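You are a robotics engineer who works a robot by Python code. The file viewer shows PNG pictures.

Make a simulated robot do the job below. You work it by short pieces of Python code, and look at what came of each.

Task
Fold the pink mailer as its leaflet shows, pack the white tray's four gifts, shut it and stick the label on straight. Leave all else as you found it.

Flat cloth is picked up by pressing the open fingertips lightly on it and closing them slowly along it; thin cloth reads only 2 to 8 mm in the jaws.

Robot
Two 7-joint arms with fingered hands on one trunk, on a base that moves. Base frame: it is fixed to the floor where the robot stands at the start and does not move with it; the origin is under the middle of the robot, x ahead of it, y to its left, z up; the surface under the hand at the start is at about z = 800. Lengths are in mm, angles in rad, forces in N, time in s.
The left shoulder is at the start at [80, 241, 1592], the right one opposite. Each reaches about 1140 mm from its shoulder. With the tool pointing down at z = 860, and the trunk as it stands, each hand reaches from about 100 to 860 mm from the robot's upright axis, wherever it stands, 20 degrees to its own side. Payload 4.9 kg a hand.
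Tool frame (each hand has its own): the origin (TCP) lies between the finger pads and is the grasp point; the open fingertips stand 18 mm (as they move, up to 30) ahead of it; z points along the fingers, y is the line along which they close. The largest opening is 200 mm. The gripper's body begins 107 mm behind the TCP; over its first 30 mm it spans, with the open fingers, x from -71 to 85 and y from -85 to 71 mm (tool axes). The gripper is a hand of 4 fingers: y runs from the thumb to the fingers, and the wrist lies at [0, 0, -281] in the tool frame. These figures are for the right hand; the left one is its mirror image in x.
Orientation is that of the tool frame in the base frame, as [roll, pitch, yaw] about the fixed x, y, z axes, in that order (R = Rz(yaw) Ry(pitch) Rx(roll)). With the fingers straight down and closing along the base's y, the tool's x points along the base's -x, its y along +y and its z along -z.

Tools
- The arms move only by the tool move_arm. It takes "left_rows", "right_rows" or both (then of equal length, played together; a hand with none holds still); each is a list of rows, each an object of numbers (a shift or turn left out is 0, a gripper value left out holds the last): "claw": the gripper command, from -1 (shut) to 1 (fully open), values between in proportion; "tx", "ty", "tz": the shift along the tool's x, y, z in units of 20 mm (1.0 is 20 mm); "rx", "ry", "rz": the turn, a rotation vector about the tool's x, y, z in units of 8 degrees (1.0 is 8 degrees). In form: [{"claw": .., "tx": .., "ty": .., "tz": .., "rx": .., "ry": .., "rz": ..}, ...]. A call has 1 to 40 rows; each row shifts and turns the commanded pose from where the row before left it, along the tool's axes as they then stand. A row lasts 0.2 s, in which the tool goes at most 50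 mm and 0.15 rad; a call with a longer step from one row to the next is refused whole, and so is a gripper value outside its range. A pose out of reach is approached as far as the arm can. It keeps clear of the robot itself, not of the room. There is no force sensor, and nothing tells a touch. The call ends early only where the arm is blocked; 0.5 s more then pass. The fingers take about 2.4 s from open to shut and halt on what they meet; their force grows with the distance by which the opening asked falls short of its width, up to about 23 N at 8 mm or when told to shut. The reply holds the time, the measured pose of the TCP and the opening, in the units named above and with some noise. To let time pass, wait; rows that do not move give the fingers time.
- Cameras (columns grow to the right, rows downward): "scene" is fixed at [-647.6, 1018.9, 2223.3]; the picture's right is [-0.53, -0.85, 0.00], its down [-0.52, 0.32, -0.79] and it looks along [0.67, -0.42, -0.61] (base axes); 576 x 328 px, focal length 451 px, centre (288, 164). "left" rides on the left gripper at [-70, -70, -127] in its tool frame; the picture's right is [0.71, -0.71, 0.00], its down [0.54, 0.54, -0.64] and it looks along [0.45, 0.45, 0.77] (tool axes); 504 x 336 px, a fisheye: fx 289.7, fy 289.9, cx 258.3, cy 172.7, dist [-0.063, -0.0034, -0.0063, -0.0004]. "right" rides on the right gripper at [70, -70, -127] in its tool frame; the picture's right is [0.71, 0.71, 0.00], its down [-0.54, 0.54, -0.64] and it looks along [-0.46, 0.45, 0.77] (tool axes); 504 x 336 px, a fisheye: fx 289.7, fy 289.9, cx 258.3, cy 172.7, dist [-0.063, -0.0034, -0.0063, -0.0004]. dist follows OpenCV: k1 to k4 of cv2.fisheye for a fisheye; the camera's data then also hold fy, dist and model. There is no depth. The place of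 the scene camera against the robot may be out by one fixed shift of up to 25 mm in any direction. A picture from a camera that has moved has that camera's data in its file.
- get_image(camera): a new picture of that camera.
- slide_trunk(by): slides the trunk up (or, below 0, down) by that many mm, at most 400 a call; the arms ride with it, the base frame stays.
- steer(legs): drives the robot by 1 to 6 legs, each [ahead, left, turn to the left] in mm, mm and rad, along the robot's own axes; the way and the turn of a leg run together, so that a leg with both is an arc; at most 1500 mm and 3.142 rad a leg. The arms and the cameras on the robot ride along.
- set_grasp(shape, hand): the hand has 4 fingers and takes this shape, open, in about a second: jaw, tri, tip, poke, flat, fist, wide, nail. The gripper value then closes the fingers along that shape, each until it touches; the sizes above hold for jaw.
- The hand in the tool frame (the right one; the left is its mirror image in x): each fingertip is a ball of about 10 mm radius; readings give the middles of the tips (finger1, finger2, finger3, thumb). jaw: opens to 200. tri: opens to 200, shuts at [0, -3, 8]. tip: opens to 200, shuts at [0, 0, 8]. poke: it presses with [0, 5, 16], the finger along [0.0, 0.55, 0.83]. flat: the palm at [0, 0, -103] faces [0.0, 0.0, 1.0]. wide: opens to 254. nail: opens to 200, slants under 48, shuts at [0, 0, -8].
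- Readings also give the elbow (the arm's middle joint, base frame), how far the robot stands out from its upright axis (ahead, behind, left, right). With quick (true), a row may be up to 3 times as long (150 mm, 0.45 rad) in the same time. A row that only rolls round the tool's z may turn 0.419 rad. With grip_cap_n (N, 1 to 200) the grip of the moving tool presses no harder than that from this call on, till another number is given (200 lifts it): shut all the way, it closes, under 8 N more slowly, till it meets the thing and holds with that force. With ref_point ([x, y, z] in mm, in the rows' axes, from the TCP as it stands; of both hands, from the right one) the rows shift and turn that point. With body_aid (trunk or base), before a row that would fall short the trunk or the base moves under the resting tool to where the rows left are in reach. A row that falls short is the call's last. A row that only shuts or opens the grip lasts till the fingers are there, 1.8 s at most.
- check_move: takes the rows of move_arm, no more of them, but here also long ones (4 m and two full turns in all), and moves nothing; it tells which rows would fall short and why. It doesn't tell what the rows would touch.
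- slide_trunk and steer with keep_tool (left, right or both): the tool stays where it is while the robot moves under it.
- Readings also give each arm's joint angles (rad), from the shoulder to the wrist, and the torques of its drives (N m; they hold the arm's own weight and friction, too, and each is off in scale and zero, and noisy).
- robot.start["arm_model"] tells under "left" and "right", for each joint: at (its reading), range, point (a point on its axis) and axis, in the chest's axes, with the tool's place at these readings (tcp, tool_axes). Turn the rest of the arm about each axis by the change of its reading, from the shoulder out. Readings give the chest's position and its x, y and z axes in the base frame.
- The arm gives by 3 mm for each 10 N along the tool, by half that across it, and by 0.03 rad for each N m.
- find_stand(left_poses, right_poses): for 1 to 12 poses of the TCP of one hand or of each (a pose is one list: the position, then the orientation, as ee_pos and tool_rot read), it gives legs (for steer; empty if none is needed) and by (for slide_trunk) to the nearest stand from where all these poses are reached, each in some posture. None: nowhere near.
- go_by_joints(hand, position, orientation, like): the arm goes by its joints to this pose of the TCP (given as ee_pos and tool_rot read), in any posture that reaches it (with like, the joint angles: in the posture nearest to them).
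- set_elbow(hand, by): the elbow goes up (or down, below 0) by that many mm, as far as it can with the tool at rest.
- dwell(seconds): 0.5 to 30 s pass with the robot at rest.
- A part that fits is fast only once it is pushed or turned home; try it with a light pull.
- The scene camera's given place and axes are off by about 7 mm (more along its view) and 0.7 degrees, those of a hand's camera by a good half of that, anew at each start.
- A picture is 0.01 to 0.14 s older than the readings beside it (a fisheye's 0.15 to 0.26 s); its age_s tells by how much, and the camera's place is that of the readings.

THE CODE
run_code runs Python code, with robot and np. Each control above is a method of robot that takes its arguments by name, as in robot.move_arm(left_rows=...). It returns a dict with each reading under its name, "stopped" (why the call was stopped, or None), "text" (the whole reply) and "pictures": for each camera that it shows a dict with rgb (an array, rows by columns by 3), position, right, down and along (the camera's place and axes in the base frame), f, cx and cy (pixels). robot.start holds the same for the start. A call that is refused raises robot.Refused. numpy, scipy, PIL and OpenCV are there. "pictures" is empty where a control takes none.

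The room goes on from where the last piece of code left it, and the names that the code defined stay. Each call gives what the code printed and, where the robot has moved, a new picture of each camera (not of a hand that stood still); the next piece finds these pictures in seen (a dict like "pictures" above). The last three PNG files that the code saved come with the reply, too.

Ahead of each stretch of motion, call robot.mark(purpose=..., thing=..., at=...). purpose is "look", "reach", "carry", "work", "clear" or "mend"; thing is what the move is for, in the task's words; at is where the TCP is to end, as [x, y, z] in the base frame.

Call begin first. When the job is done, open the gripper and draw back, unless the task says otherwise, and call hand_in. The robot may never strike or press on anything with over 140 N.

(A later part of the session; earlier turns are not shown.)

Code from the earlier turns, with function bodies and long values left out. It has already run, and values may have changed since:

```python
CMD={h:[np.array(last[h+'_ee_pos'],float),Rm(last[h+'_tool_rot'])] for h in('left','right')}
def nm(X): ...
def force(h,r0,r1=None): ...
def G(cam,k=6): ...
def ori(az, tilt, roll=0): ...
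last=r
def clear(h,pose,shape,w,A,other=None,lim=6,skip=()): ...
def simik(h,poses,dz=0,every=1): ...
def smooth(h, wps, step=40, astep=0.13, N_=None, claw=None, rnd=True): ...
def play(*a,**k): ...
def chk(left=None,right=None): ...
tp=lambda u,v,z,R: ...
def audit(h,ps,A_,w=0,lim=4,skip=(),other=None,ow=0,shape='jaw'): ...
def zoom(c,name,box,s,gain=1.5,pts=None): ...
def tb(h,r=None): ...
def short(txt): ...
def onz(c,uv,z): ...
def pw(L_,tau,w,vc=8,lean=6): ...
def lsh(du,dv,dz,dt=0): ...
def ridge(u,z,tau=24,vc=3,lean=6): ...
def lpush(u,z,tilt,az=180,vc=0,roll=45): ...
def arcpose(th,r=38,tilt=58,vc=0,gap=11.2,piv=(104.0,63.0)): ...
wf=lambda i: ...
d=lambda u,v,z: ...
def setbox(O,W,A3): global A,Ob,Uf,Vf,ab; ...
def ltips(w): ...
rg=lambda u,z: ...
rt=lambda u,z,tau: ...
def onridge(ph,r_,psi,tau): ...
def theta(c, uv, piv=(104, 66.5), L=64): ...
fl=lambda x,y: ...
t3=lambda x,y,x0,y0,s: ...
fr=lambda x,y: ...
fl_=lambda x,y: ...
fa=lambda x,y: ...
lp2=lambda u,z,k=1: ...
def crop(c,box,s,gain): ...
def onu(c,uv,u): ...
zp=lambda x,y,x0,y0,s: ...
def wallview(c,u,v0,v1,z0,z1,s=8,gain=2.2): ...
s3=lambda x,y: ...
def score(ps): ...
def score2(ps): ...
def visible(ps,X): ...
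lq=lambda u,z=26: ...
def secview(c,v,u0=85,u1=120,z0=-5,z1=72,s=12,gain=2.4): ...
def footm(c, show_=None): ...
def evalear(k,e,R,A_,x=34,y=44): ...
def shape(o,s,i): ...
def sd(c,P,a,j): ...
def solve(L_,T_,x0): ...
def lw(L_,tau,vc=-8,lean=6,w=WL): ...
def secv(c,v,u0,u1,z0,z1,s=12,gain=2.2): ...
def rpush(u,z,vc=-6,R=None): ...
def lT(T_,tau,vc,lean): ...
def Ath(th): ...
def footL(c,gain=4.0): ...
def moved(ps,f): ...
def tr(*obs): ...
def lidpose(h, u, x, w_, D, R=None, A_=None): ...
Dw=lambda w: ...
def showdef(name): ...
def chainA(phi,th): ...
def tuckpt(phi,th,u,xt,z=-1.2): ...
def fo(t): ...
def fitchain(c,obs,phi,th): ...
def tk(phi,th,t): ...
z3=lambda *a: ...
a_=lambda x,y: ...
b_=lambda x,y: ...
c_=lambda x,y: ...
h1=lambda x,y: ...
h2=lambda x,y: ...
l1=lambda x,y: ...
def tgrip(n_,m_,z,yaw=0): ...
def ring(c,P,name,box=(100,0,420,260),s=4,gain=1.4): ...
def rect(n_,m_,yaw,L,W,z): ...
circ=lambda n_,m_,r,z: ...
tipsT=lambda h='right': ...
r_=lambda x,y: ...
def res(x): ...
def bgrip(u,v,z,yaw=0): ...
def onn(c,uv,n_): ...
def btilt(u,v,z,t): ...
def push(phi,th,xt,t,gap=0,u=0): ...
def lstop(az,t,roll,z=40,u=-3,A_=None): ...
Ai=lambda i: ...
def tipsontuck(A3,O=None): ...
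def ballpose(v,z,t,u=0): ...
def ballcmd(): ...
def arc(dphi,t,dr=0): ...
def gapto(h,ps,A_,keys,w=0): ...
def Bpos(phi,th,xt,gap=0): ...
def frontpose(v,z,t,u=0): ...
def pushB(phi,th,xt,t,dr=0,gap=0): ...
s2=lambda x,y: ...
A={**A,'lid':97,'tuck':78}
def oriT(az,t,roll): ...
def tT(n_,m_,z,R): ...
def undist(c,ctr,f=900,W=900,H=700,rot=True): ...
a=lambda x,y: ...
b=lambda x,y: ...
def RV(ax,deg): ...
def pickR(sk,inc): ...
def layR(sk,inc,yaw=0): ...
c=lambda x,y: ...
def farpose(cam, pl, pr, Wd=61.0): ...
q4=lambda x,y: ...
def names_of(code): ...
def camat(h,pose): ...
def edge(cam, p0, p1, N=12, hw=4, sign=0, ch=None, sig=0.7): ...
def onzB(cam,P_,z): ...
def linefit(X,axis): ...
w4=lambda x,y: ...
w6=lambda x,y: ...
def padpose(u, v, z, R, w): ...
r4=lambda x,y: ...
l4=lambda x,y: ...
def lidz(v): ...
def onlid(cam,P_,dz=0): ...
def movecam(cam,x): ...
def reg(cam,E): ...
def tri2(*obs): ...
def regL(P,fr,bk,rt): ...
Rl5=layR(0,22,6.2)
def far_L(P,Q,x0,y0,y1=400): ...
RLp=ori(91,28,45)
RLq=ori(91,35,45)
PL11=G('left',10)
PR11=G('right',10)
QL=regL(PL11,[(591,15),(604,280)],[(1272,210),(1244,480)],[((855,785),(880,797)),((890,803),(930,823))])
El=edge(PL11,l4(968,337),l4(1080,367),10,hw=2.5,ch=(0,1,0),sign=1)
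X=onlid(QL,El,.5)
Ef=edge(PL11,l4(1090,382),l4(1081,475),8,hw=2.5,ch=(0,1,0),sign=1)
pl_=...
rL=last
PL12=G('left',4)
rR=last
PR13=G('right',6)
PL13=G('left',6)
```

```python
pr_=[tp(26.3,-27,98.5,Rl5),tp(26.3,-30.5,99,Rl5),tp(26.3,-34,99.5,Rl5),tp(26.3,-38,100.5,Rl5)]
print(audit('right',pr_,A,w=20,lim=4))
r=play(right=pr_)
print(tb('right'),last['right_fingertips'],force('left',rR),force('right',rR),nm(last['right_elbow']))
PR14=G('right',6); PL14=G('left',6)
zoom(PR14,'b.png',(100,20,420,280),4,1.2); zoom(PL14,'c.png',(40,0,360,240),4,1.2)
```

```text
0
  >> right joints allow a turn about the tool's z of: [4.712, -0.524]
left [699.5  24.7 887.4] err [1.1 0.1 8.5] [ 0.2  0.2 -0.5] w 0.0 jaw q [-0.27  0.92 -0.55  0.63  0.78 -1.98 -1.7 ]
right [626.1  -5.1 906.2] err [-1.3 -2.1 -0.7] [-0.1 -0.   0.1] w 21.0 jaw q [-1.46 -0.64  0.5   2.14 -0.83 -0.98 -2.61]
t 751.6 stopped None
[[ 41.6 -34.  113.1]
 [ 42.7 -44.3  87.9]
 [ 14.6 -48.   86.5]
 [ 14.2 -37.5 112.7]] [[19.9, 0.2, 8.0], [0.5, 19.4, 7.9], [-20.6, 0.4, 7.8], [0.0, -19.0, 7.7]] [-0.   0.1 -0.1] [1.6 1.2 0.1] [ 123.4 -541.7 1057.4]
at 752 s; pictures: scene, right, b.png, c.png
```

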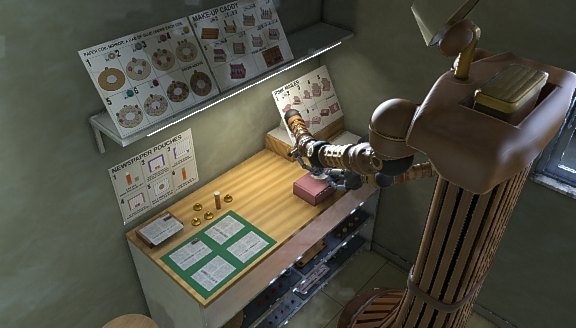

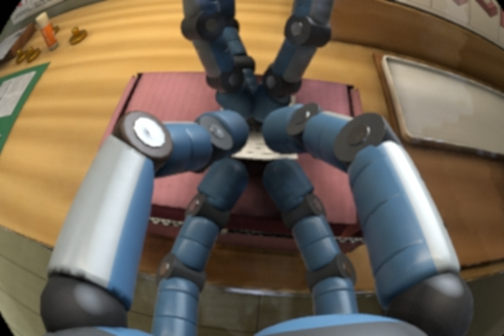

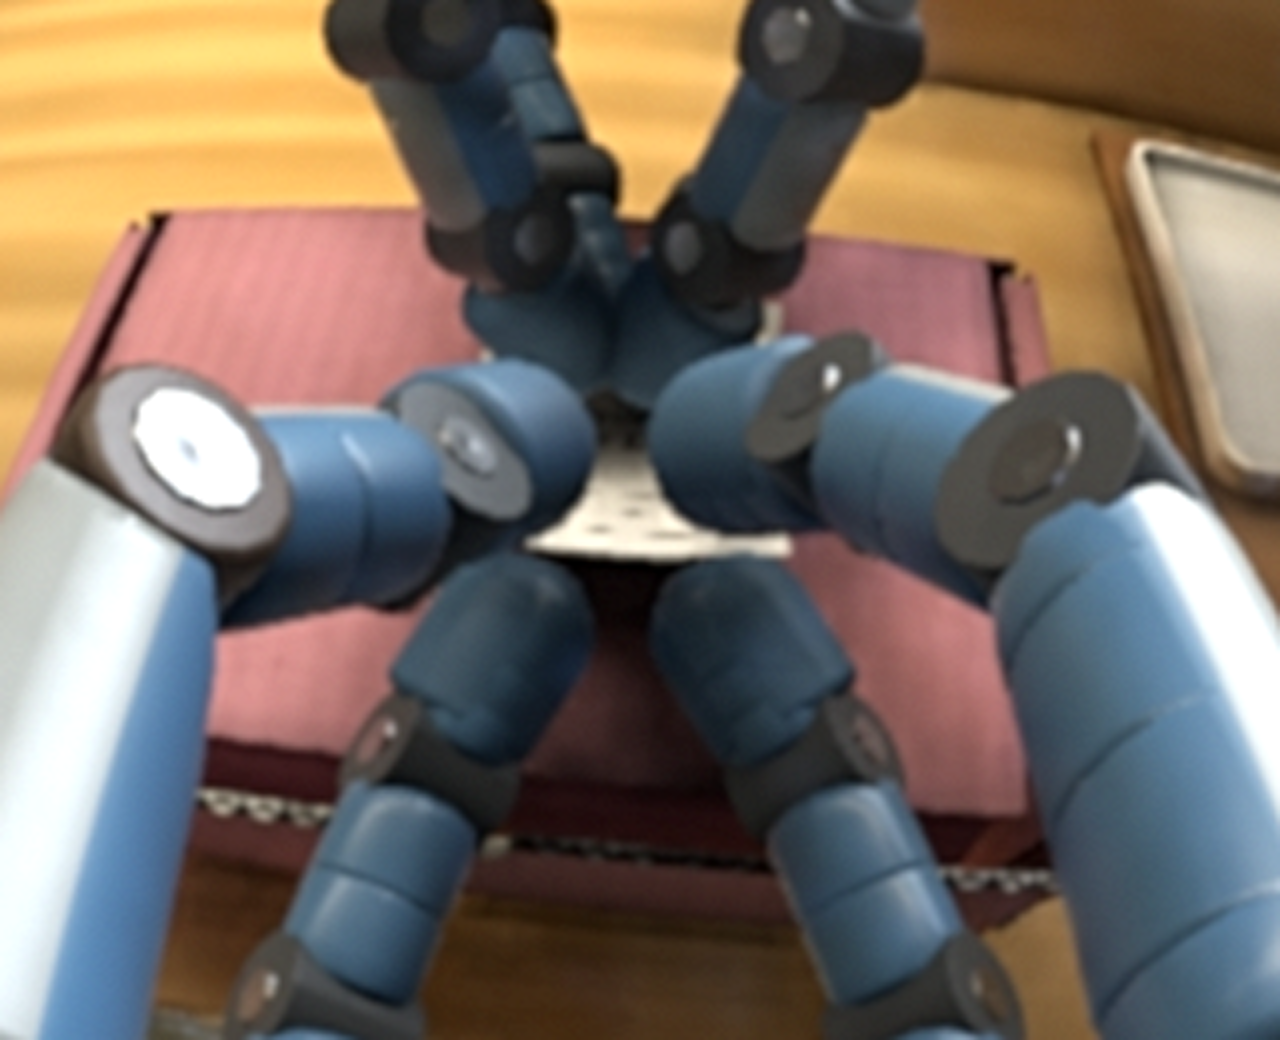

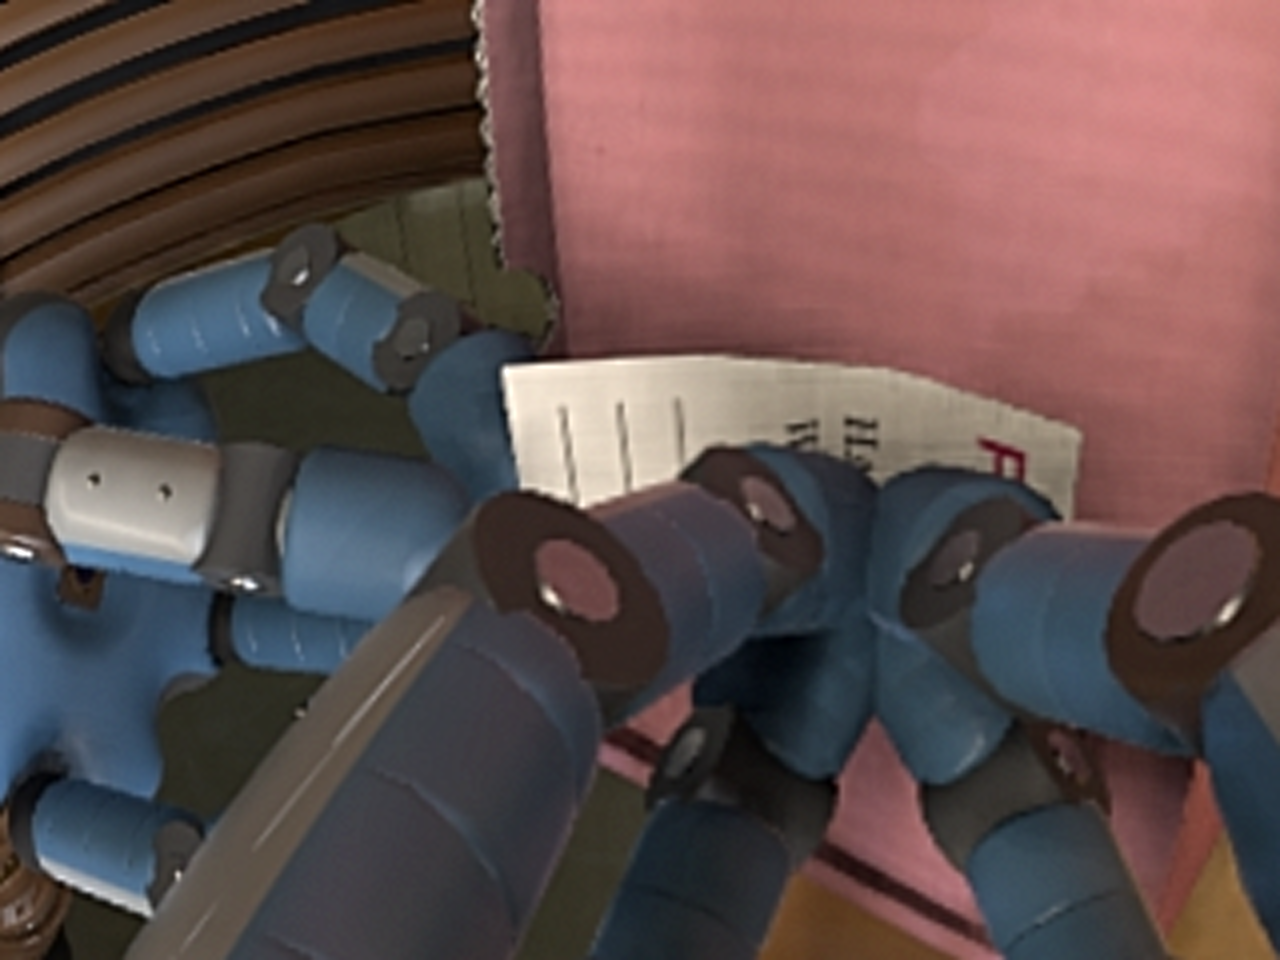

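```python
Rr=layR(0,30,-8)
pr_=smooth('right',[tp(26,-55,104,layR(0,22,4)),tp(26,-85,125,layR(0,25,-2)),tp(26,-108,160,Rr)],step=22,astep=.1)
pr_[2]=pr_[2][:2]+(100/100-1,)
ws=[20,20,36,53,70,87,100,100,100]
print(len(pr_),audit('right',pr_,A,w=lambda i:ws[i],lim=6),short(chk(right=pr_))); simik('right',pr_,every=2)
```

```text
5 0 every row is in reach
0 [-1.44 -0.63  0.44  2.16 -0.86 -1.06 -2.6 ] 0.0 0.0 elbow [ 114. -537. 1052.] wrist [ 322. -179. 1018.]
2 [-1.41 -0.59  0.37  2.26 -0.85 -1.27 -2.66] 0.0 0.0 elbow [ 106. -518. 1042.] wrist [ 298. -150. 1056.]
4 [-1.38 -0.52  0.35  2.36 -0.8  -1.46 -2.77] 0.0 0.0 elbow [ 106. -489. 1028.] wrist [ 290. -127. 1109.]
at 752 s; pictures: scene
```

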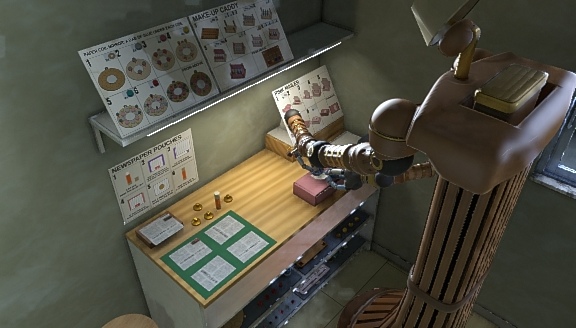

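```python
for t,w in ((0,20),(15,20),(25,20),(15,45)):
    R_=ori(91,t,45); print(t,w,[c_ for c_ in clear('left',padpose(19,-36,71,R_,w),'jaw',w,A,other=('right',pr_[-1][:2],'jaw',100),lim=40) if 'HAND' in c_[0] or c_[0]=='F'][:3])
```

```text
0 20 [('HAND thd', 'palm', -28), ('F', 'f1tip', 2), ('F', 'f2tip', 2)]
15 20 [('HAND thtip', 'f1p', 1), ('F', 'f1tip', 8), ('F', 'f2tip', 9)]
25 20 [('F', 'f1tip', 13), ('F', 'f2tip', 13), ('F', 'f2d', 18)]
15 45 [('HAND thtip', 'f1p', -8), ('F', 'f1tip', 10), ('F', 'f2tip', 10)]
at 752 s; pictures: none, as the robot has not moved
```

```python
Rr=layR(0,32,-16)
pr_=smooth('right',[tp(27,-55,104,layR(0,22,4)),tp(45,-95,125,layR(0,25,-4)),tp(92,-130,158,Rr)],step=26,astep=.11)
pr_[2]=pr_[2][:2]+(90/100-1,)
ws=[20,20,36,53,70,87,90,90,90]
print(len(pr_),audit('right',pr_,A,w=lambda i:ws[i],lim=6),short(chk(right=pr_))); simik('right',pr_,every=2)
for t,w in ((0,20),(10,20),(15,20),(15,45)):
    R_=ori(91,t,45); print(t,w,[c_ for c_ in clear('left',padpose(19,-36,71,R_,w),'jaw',w,A,other=('right',pr_[-1][:2],'jaw',90),lim=40) if 'HAND' in c_[0]][:3])
```

```text
6 0 every row is in reach
0 [-1.44 -0.63  0.44  2.17 -0.86 -1.07 -2.6 ] 0.0 0.0 elbow [ 113. -537. 1053.] wrist [ 320. -179. 1020.]
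2 [-1.38 -0.62  0.35  2.27 -0.87 -1.27 -2.62] 0.0 0.0 elbow [  98. -530. 1050.] wrist [ 290. -162. 1052.]
4 [-1.33 -0.6   0.31  2.37 -0.83 -1.46 -2.67] 0.0 0.0 elbow [  86. -521. 1045.] wrist [ 280. -157. 1094.]
5 [-1.3  -0.59  0.31  2.42 -0.8  -1.54 -2.7 ] 0.0 0.0 elbow [  80. -516. 1043.] wrist [ 281. -160. 1116.]
0 20 [('HAND thm', 'palm', -15)]
10 20 [('HAND thm', 'palm', 7)]
15 20 [('HAND thtip', 'f2p', 17)]
15 45 [('HAND thtip', 'f2p', 5)]
at 752 s; pictures: scene
```

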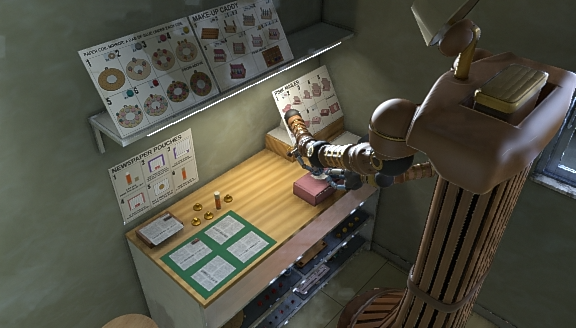

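```python
robot.mark(purpose='clear',thing='label',at=[float(x) for x in pr_[-1][0]])
r=play(right=pr_)
print(tb('right').mean(0),force('left',rR),nm(last['right_elbow']))
PR15=G('right',6); PL15=G('left',6)
zoom(PR15,'b.png',(60,0,380,240),4,1.2); zoom(PL15,'c.png',(40,0,360,240),4,1.2)
```

```text
>> right joints allow a turn about the tool's z of: [5.236, -0.524]
left [699.6  24.7 887.4] err [1.2 0.1 8.5] [ 0.1  0.1 -0.5] w 0.0 jaw q [-0.27  0.92 -0.55  0.62  0.78 -1.98 -1.7 ]
right [555.  -87.7 965.4] err [-0.3 -1.  -0.4] [-0.4  0.  -0. ] w 90.0 jaw q [-1.3  -0.6   0.31  2.42 -0.8  -1.55 -2.7 ]
t 753.8 stopped None
[  92.975 -131.875  158.275] [1.1 0.9 0. ] [  82.7 -514.6 1046.6]
at 754 s; pictures: scene, right, b.png, c.png
```

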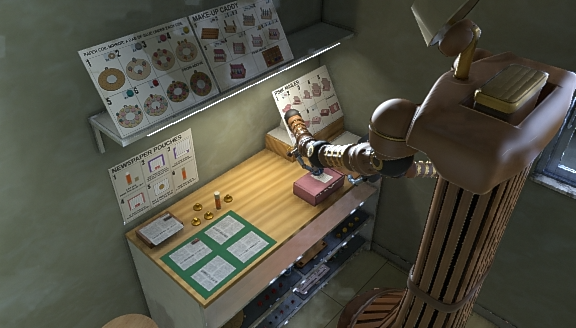

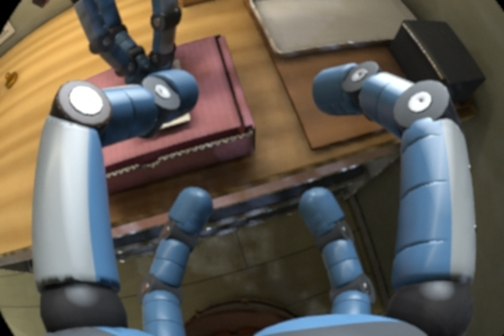

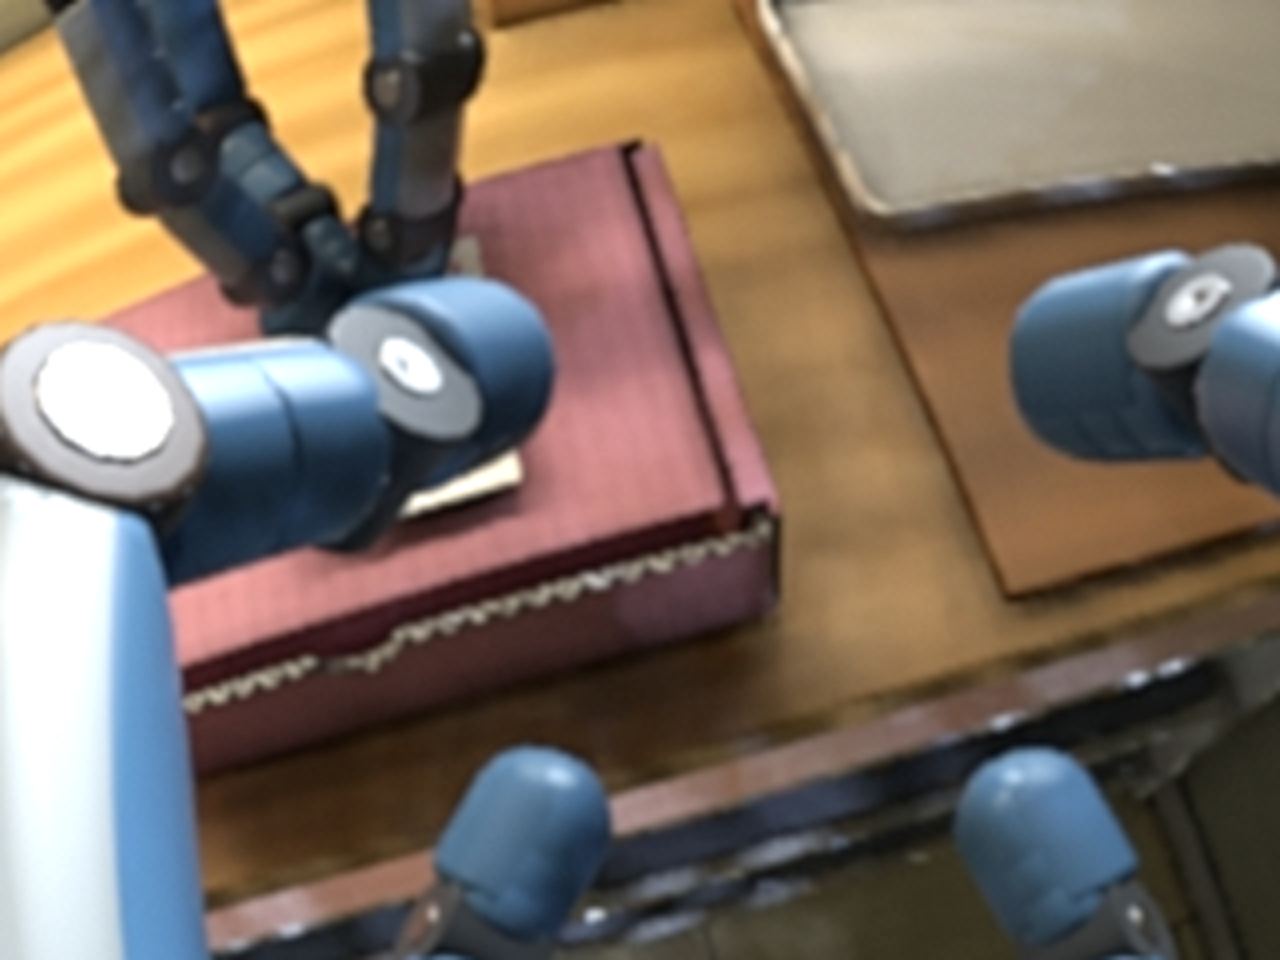

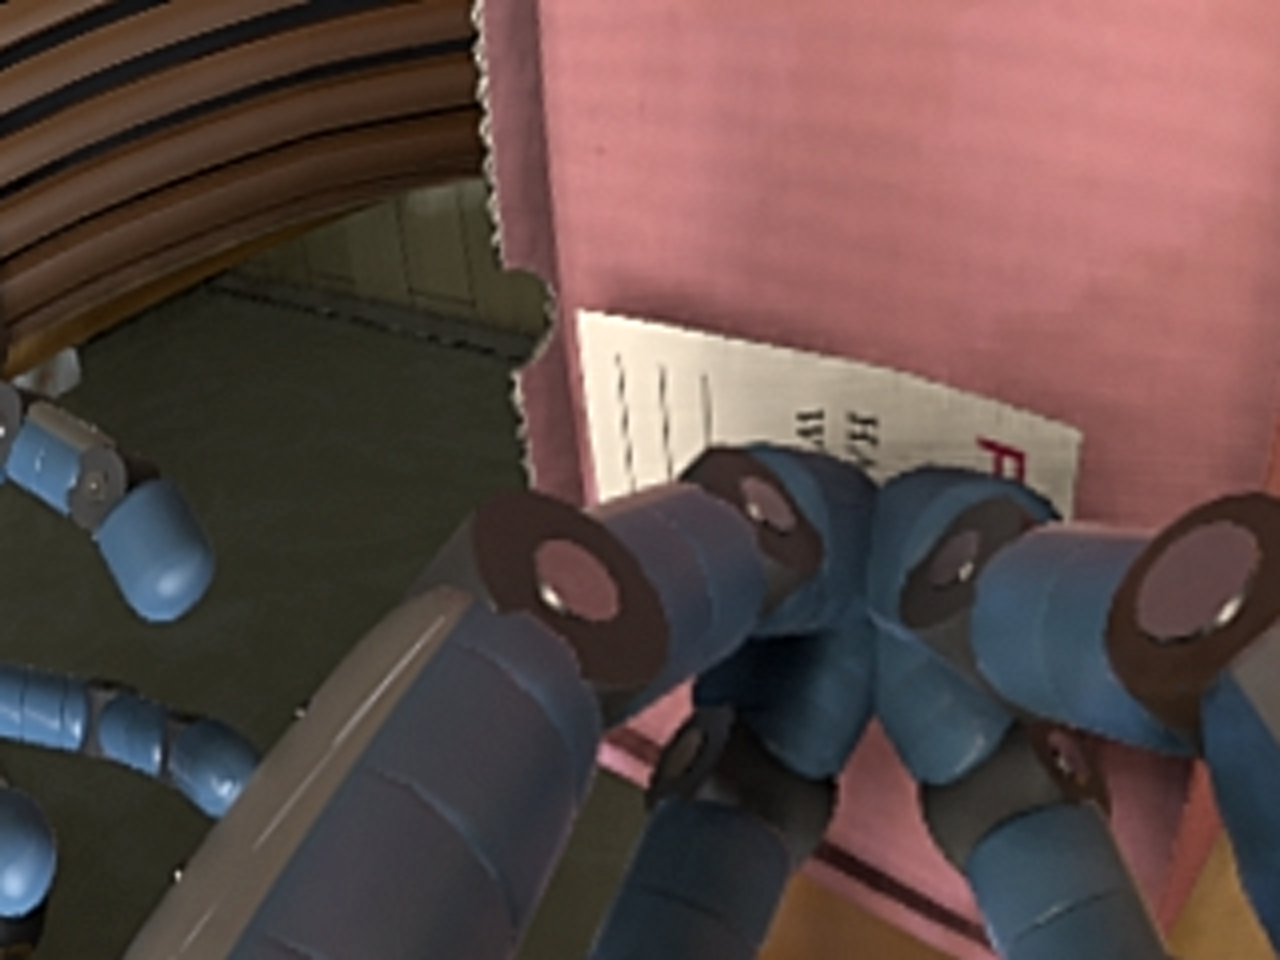

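```python
def dab(v,R,w,dz=0,u=18.5,up=True):
    z=lidz(v)
    return [padpose(u,v+1,z+18,R,w),padpose(u,v,z+8,R,w),padpose(u,v,z+3+dz/2,R,w),padpose(u,v,z+dz,R,w),padpose(u,v,z+dz,R,w),padpose(u,v,z+dz,R,w)]
RLs2=ori(91,25,45); wq=30
robot.mark(purpose='work',thing='label',at=[float(x) for x in padpose(18.5,-37,60,RLs2,wq)[0]])
pl_=[padpose(18.5,30,74,RLq,0),padpose(18.5,27,83,ori(91,32,45),0)+(wq/100-1,),padpose(18.5,20,85,ori(91,28,45),16)]+dab(12,RLs2,wq,-0.5)
print(short(chk(left=pl_)),audit('left',pl_,A,w=wq,lim=3,skip=('lid',),other=[CMD['right']],ow=90))
r=play(left=pl_,quiet=True); print(tb('left'),force('left',rL))
PL16=G('left',4); PR16=G('right',4)
zoom(PL16,'a.png',(40,0,360,240),4,1.2); zoom(PR16,'b.png',(60,0,380,240),4,1.2)
```

```text
every row is in reach 0
  >> left joints allow a turn about the tool's z of: [1.571, -4.363]
[[  1.6 -18.9  85.7]
 [ 37.5 -18.5  85.2]
 [ 35.1  12.8  72.8]
 [  2.7  11.3  73.7]] [ 0.2  2.8 18.2]
at 756 s; pictures: scene, left, a.png, b.png
```

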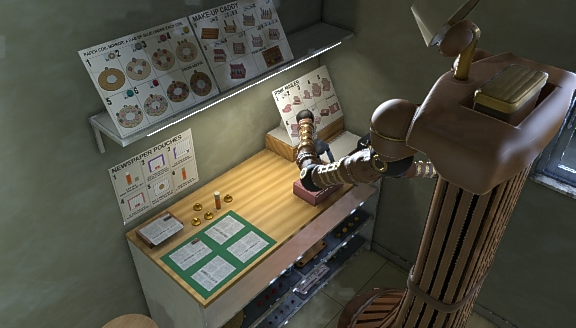

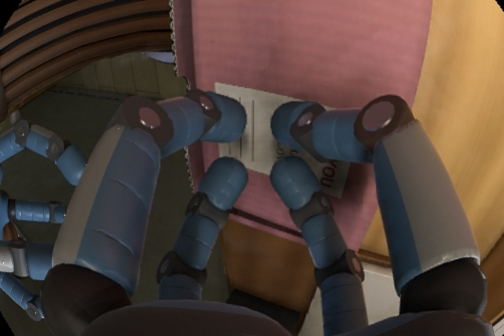

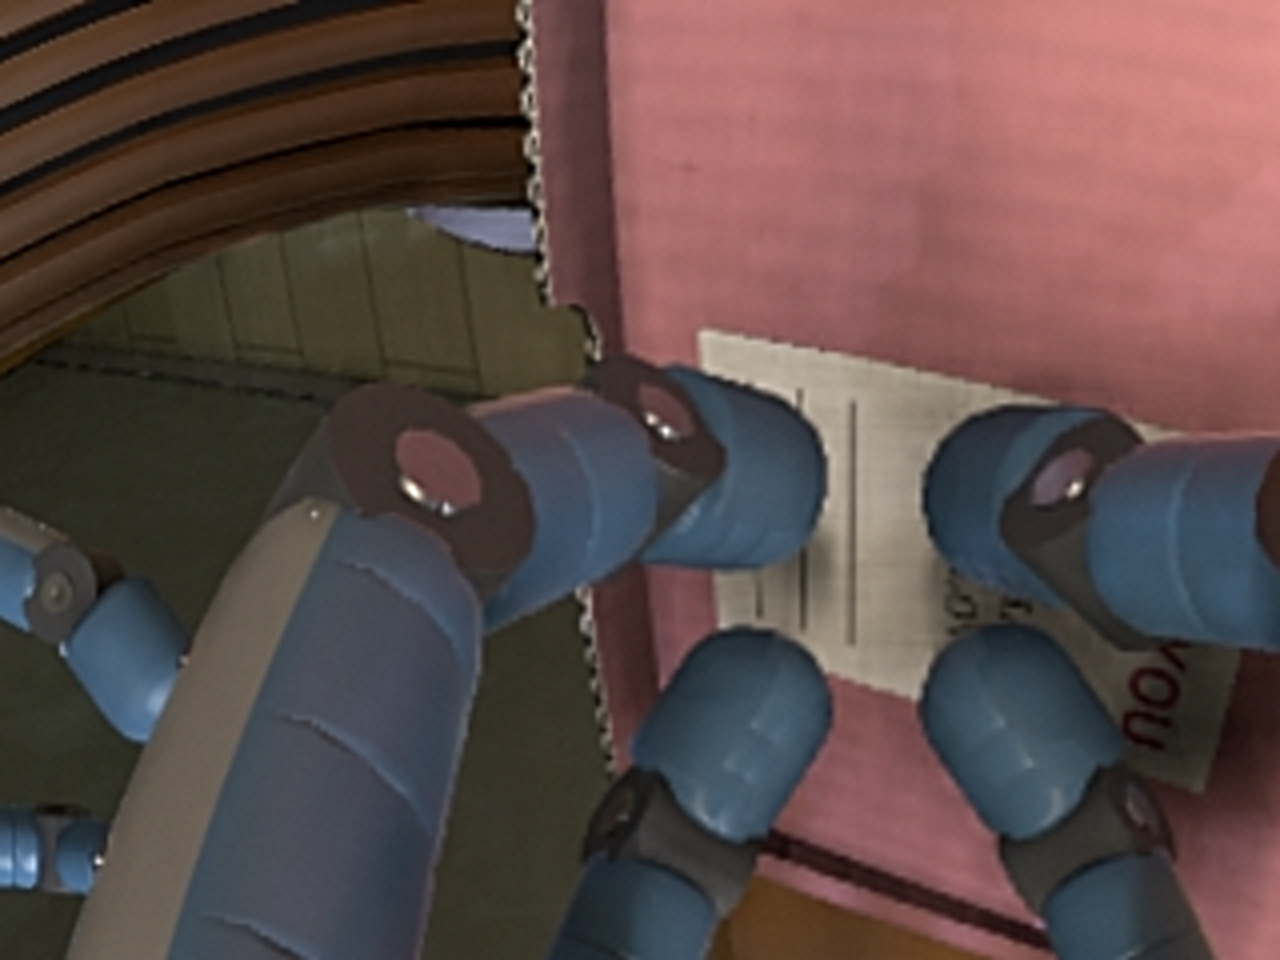

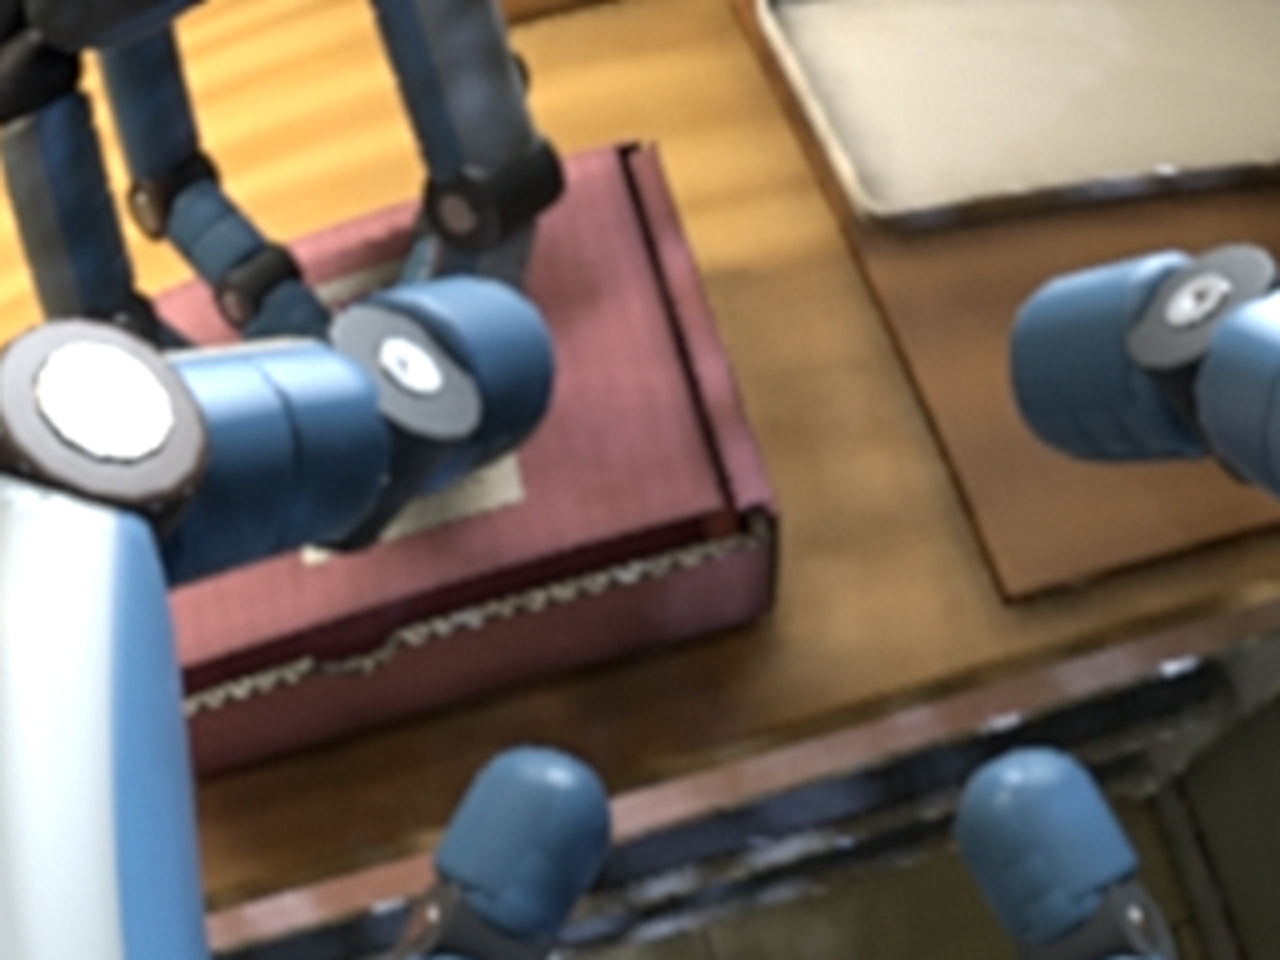

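```python
pl_=[padpose(18.5,11,75,RLs2,wq)]+dab(-5,RLs2,wq,0.3)+[padpose(18.5,-6,74,RLs2,wq)]+dab(-21,RLs2,wq,0.3)+[padpose(18.5,-22,73,RLs2,wq)]+dab(-35,RLs2,wq,0.3)
txt=short(chk(left=pl_)); bad=audit('left',pl_,A,w=wq,lim=0,skip=('lid',),other=[CMD['right']],ow=90); print(txt,bad)
assert 'every row' in txt
```

```text
every row is in reach 0
at 756 s; pictures: scene
```

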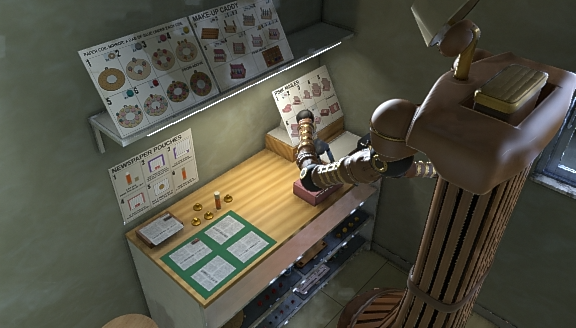

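```python
r=play(left=pl_,quiet=True); print(tb('left'),force('left',rL))
PL17=G('left',4); PR17=G('right',4)
zoom(PL17,'a.png',(100,0,420,240),4,1.2); zoom(PR17,'b.png',(60,0,380,240),4,1.2)
```

```text
>> left joints allow a turn about the tool's z of: [1.745, -4.363]
[[  1.5 -66.3  84.1]
 [ 37.4 -66.   83.5]
 [ 35.6 -36.4  70.3]
 [  2.7 -36.1  72. ]] [-2.7  7.3 19.8]
at 761 s; pictures: scene, left, a.png, b.png
```

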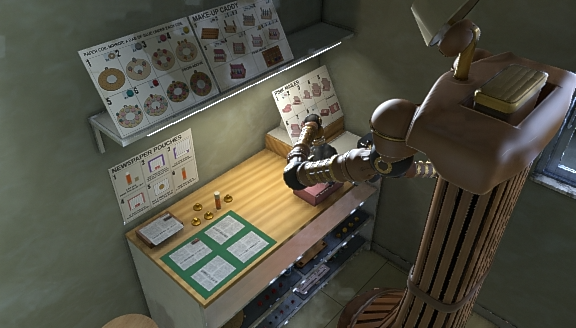

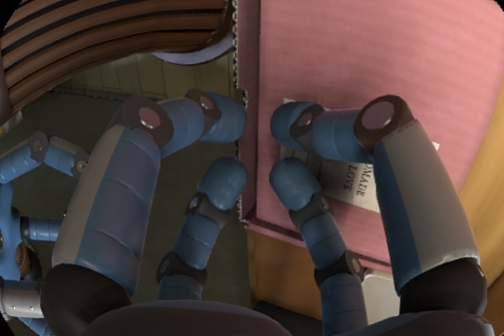

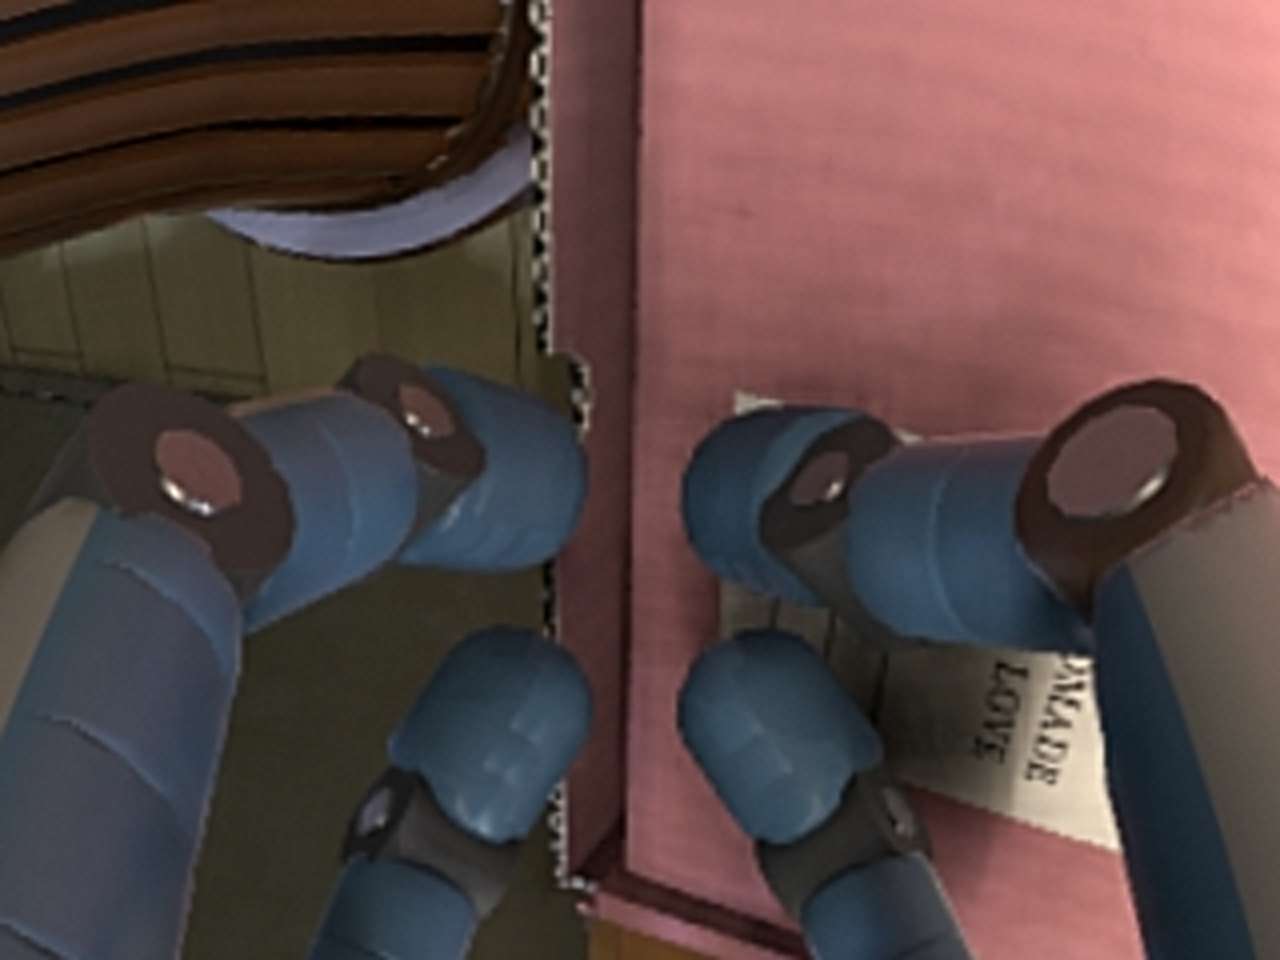

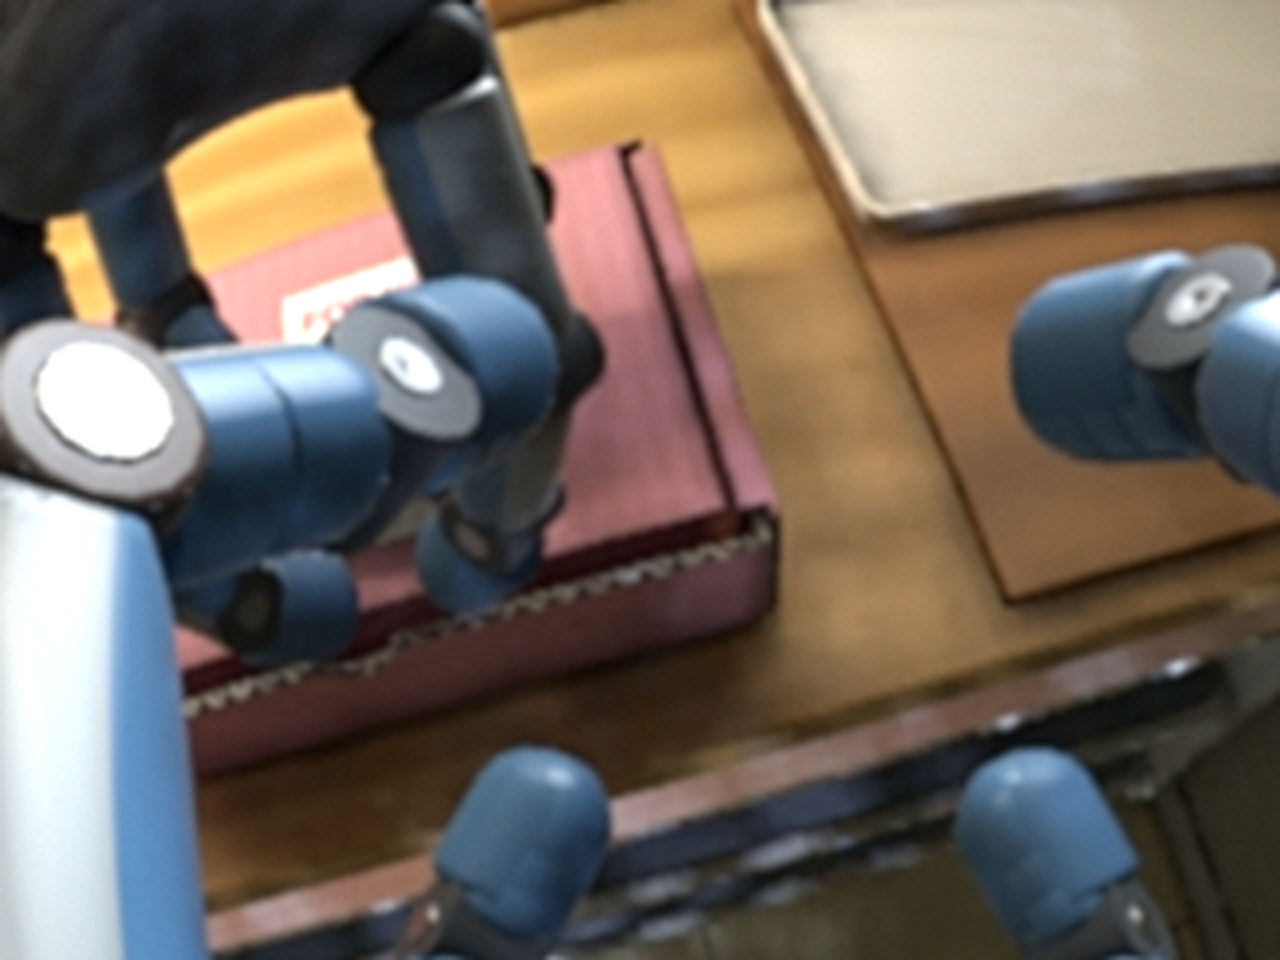

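```python
RLf=ori(120,15,15)
fin=tp(-15,20,175,RLf)
pl_=[padpose(18.5,-35,73,RLs2,wq)]
save=CMD['left']; CMD['left']=pl_[0][:2]
rest=smooth('left',[padpose(15,-15,105,RLs2,wq),tp(0,5,150,ori(105,20,30)),fin],step=22,astep=.08)
CMD['left']=save
rest[1]=rest[1][:2]+(150/100-1,); pl_+=rest
ws=lambda i:min(150,wq+max(0,i-1)*17)
print(len(pl_),short(chk(left=pl_)),audit('left',pl_,A,w=ws,lim=4,other=[CMD['right']],ow=90), clear('left',fin,'jaw',150,A,other=('right',CMD['right'],'jaw',90),lim=40))
```

```text
left 0 [ 19. -47.  89.] [('lid', 'f3tip', 2), ('lid', 'thtip', 2)]
7 every row is in reach 1 [('HAND thtip', 'f2tip', 45)]
at 761 s; pictures: scene
```

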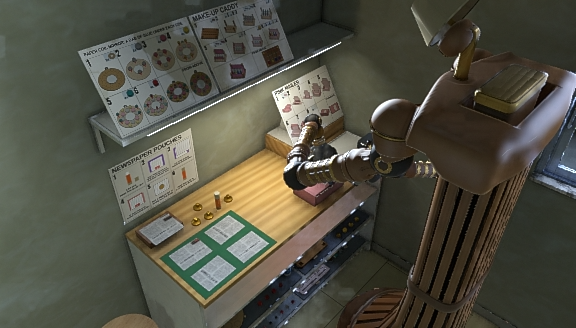

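```python
robot.mark(purpose='clear',thing='label',at=[float(x) for x in fin[0]])
r=play(left=pl_+[fin]); print(tb('left'))
PL18=G('left',10); PR18=G('right',8); PS18=G('scene',10)
zoom(PL18,'a.png',(90,0,410,240),4,1.1); zoom(PR18,'b.png',(0,0,320,240),4,1.2); zoom(PS18,'c.png',(240,110,400,230),8,1.1)
```

```text
>> left joints allow a turn about the tool's z of: [1.745, -4.363]
left [682.   54.9 987.3] err [-0.5 -1.4  0.6] [ 0.3 -0.3 -0.1] w 147.7 jaw q [ 0.33  1.01 -1.34  1.54  1.25 -1.73 -1.22]
right [554.3 -87.9 964.8] err [-1.  -1.2 -1. ] [-0.4  0.   0.1] w 90.0 jaw q [-1.3  -0.6   0.31  2.42 -0.8  -1.55 -2.7 ]
t 762.9 stopped None
[[-73.3 -39.8 181.4]
 [ 43.8 -37.7 195.8]
 [ 46.7  78.1 169.7]
 [-72.3  76.7 156. ]]
at 763 s; pictures: scene, left, a.png, b.png, c.png
```

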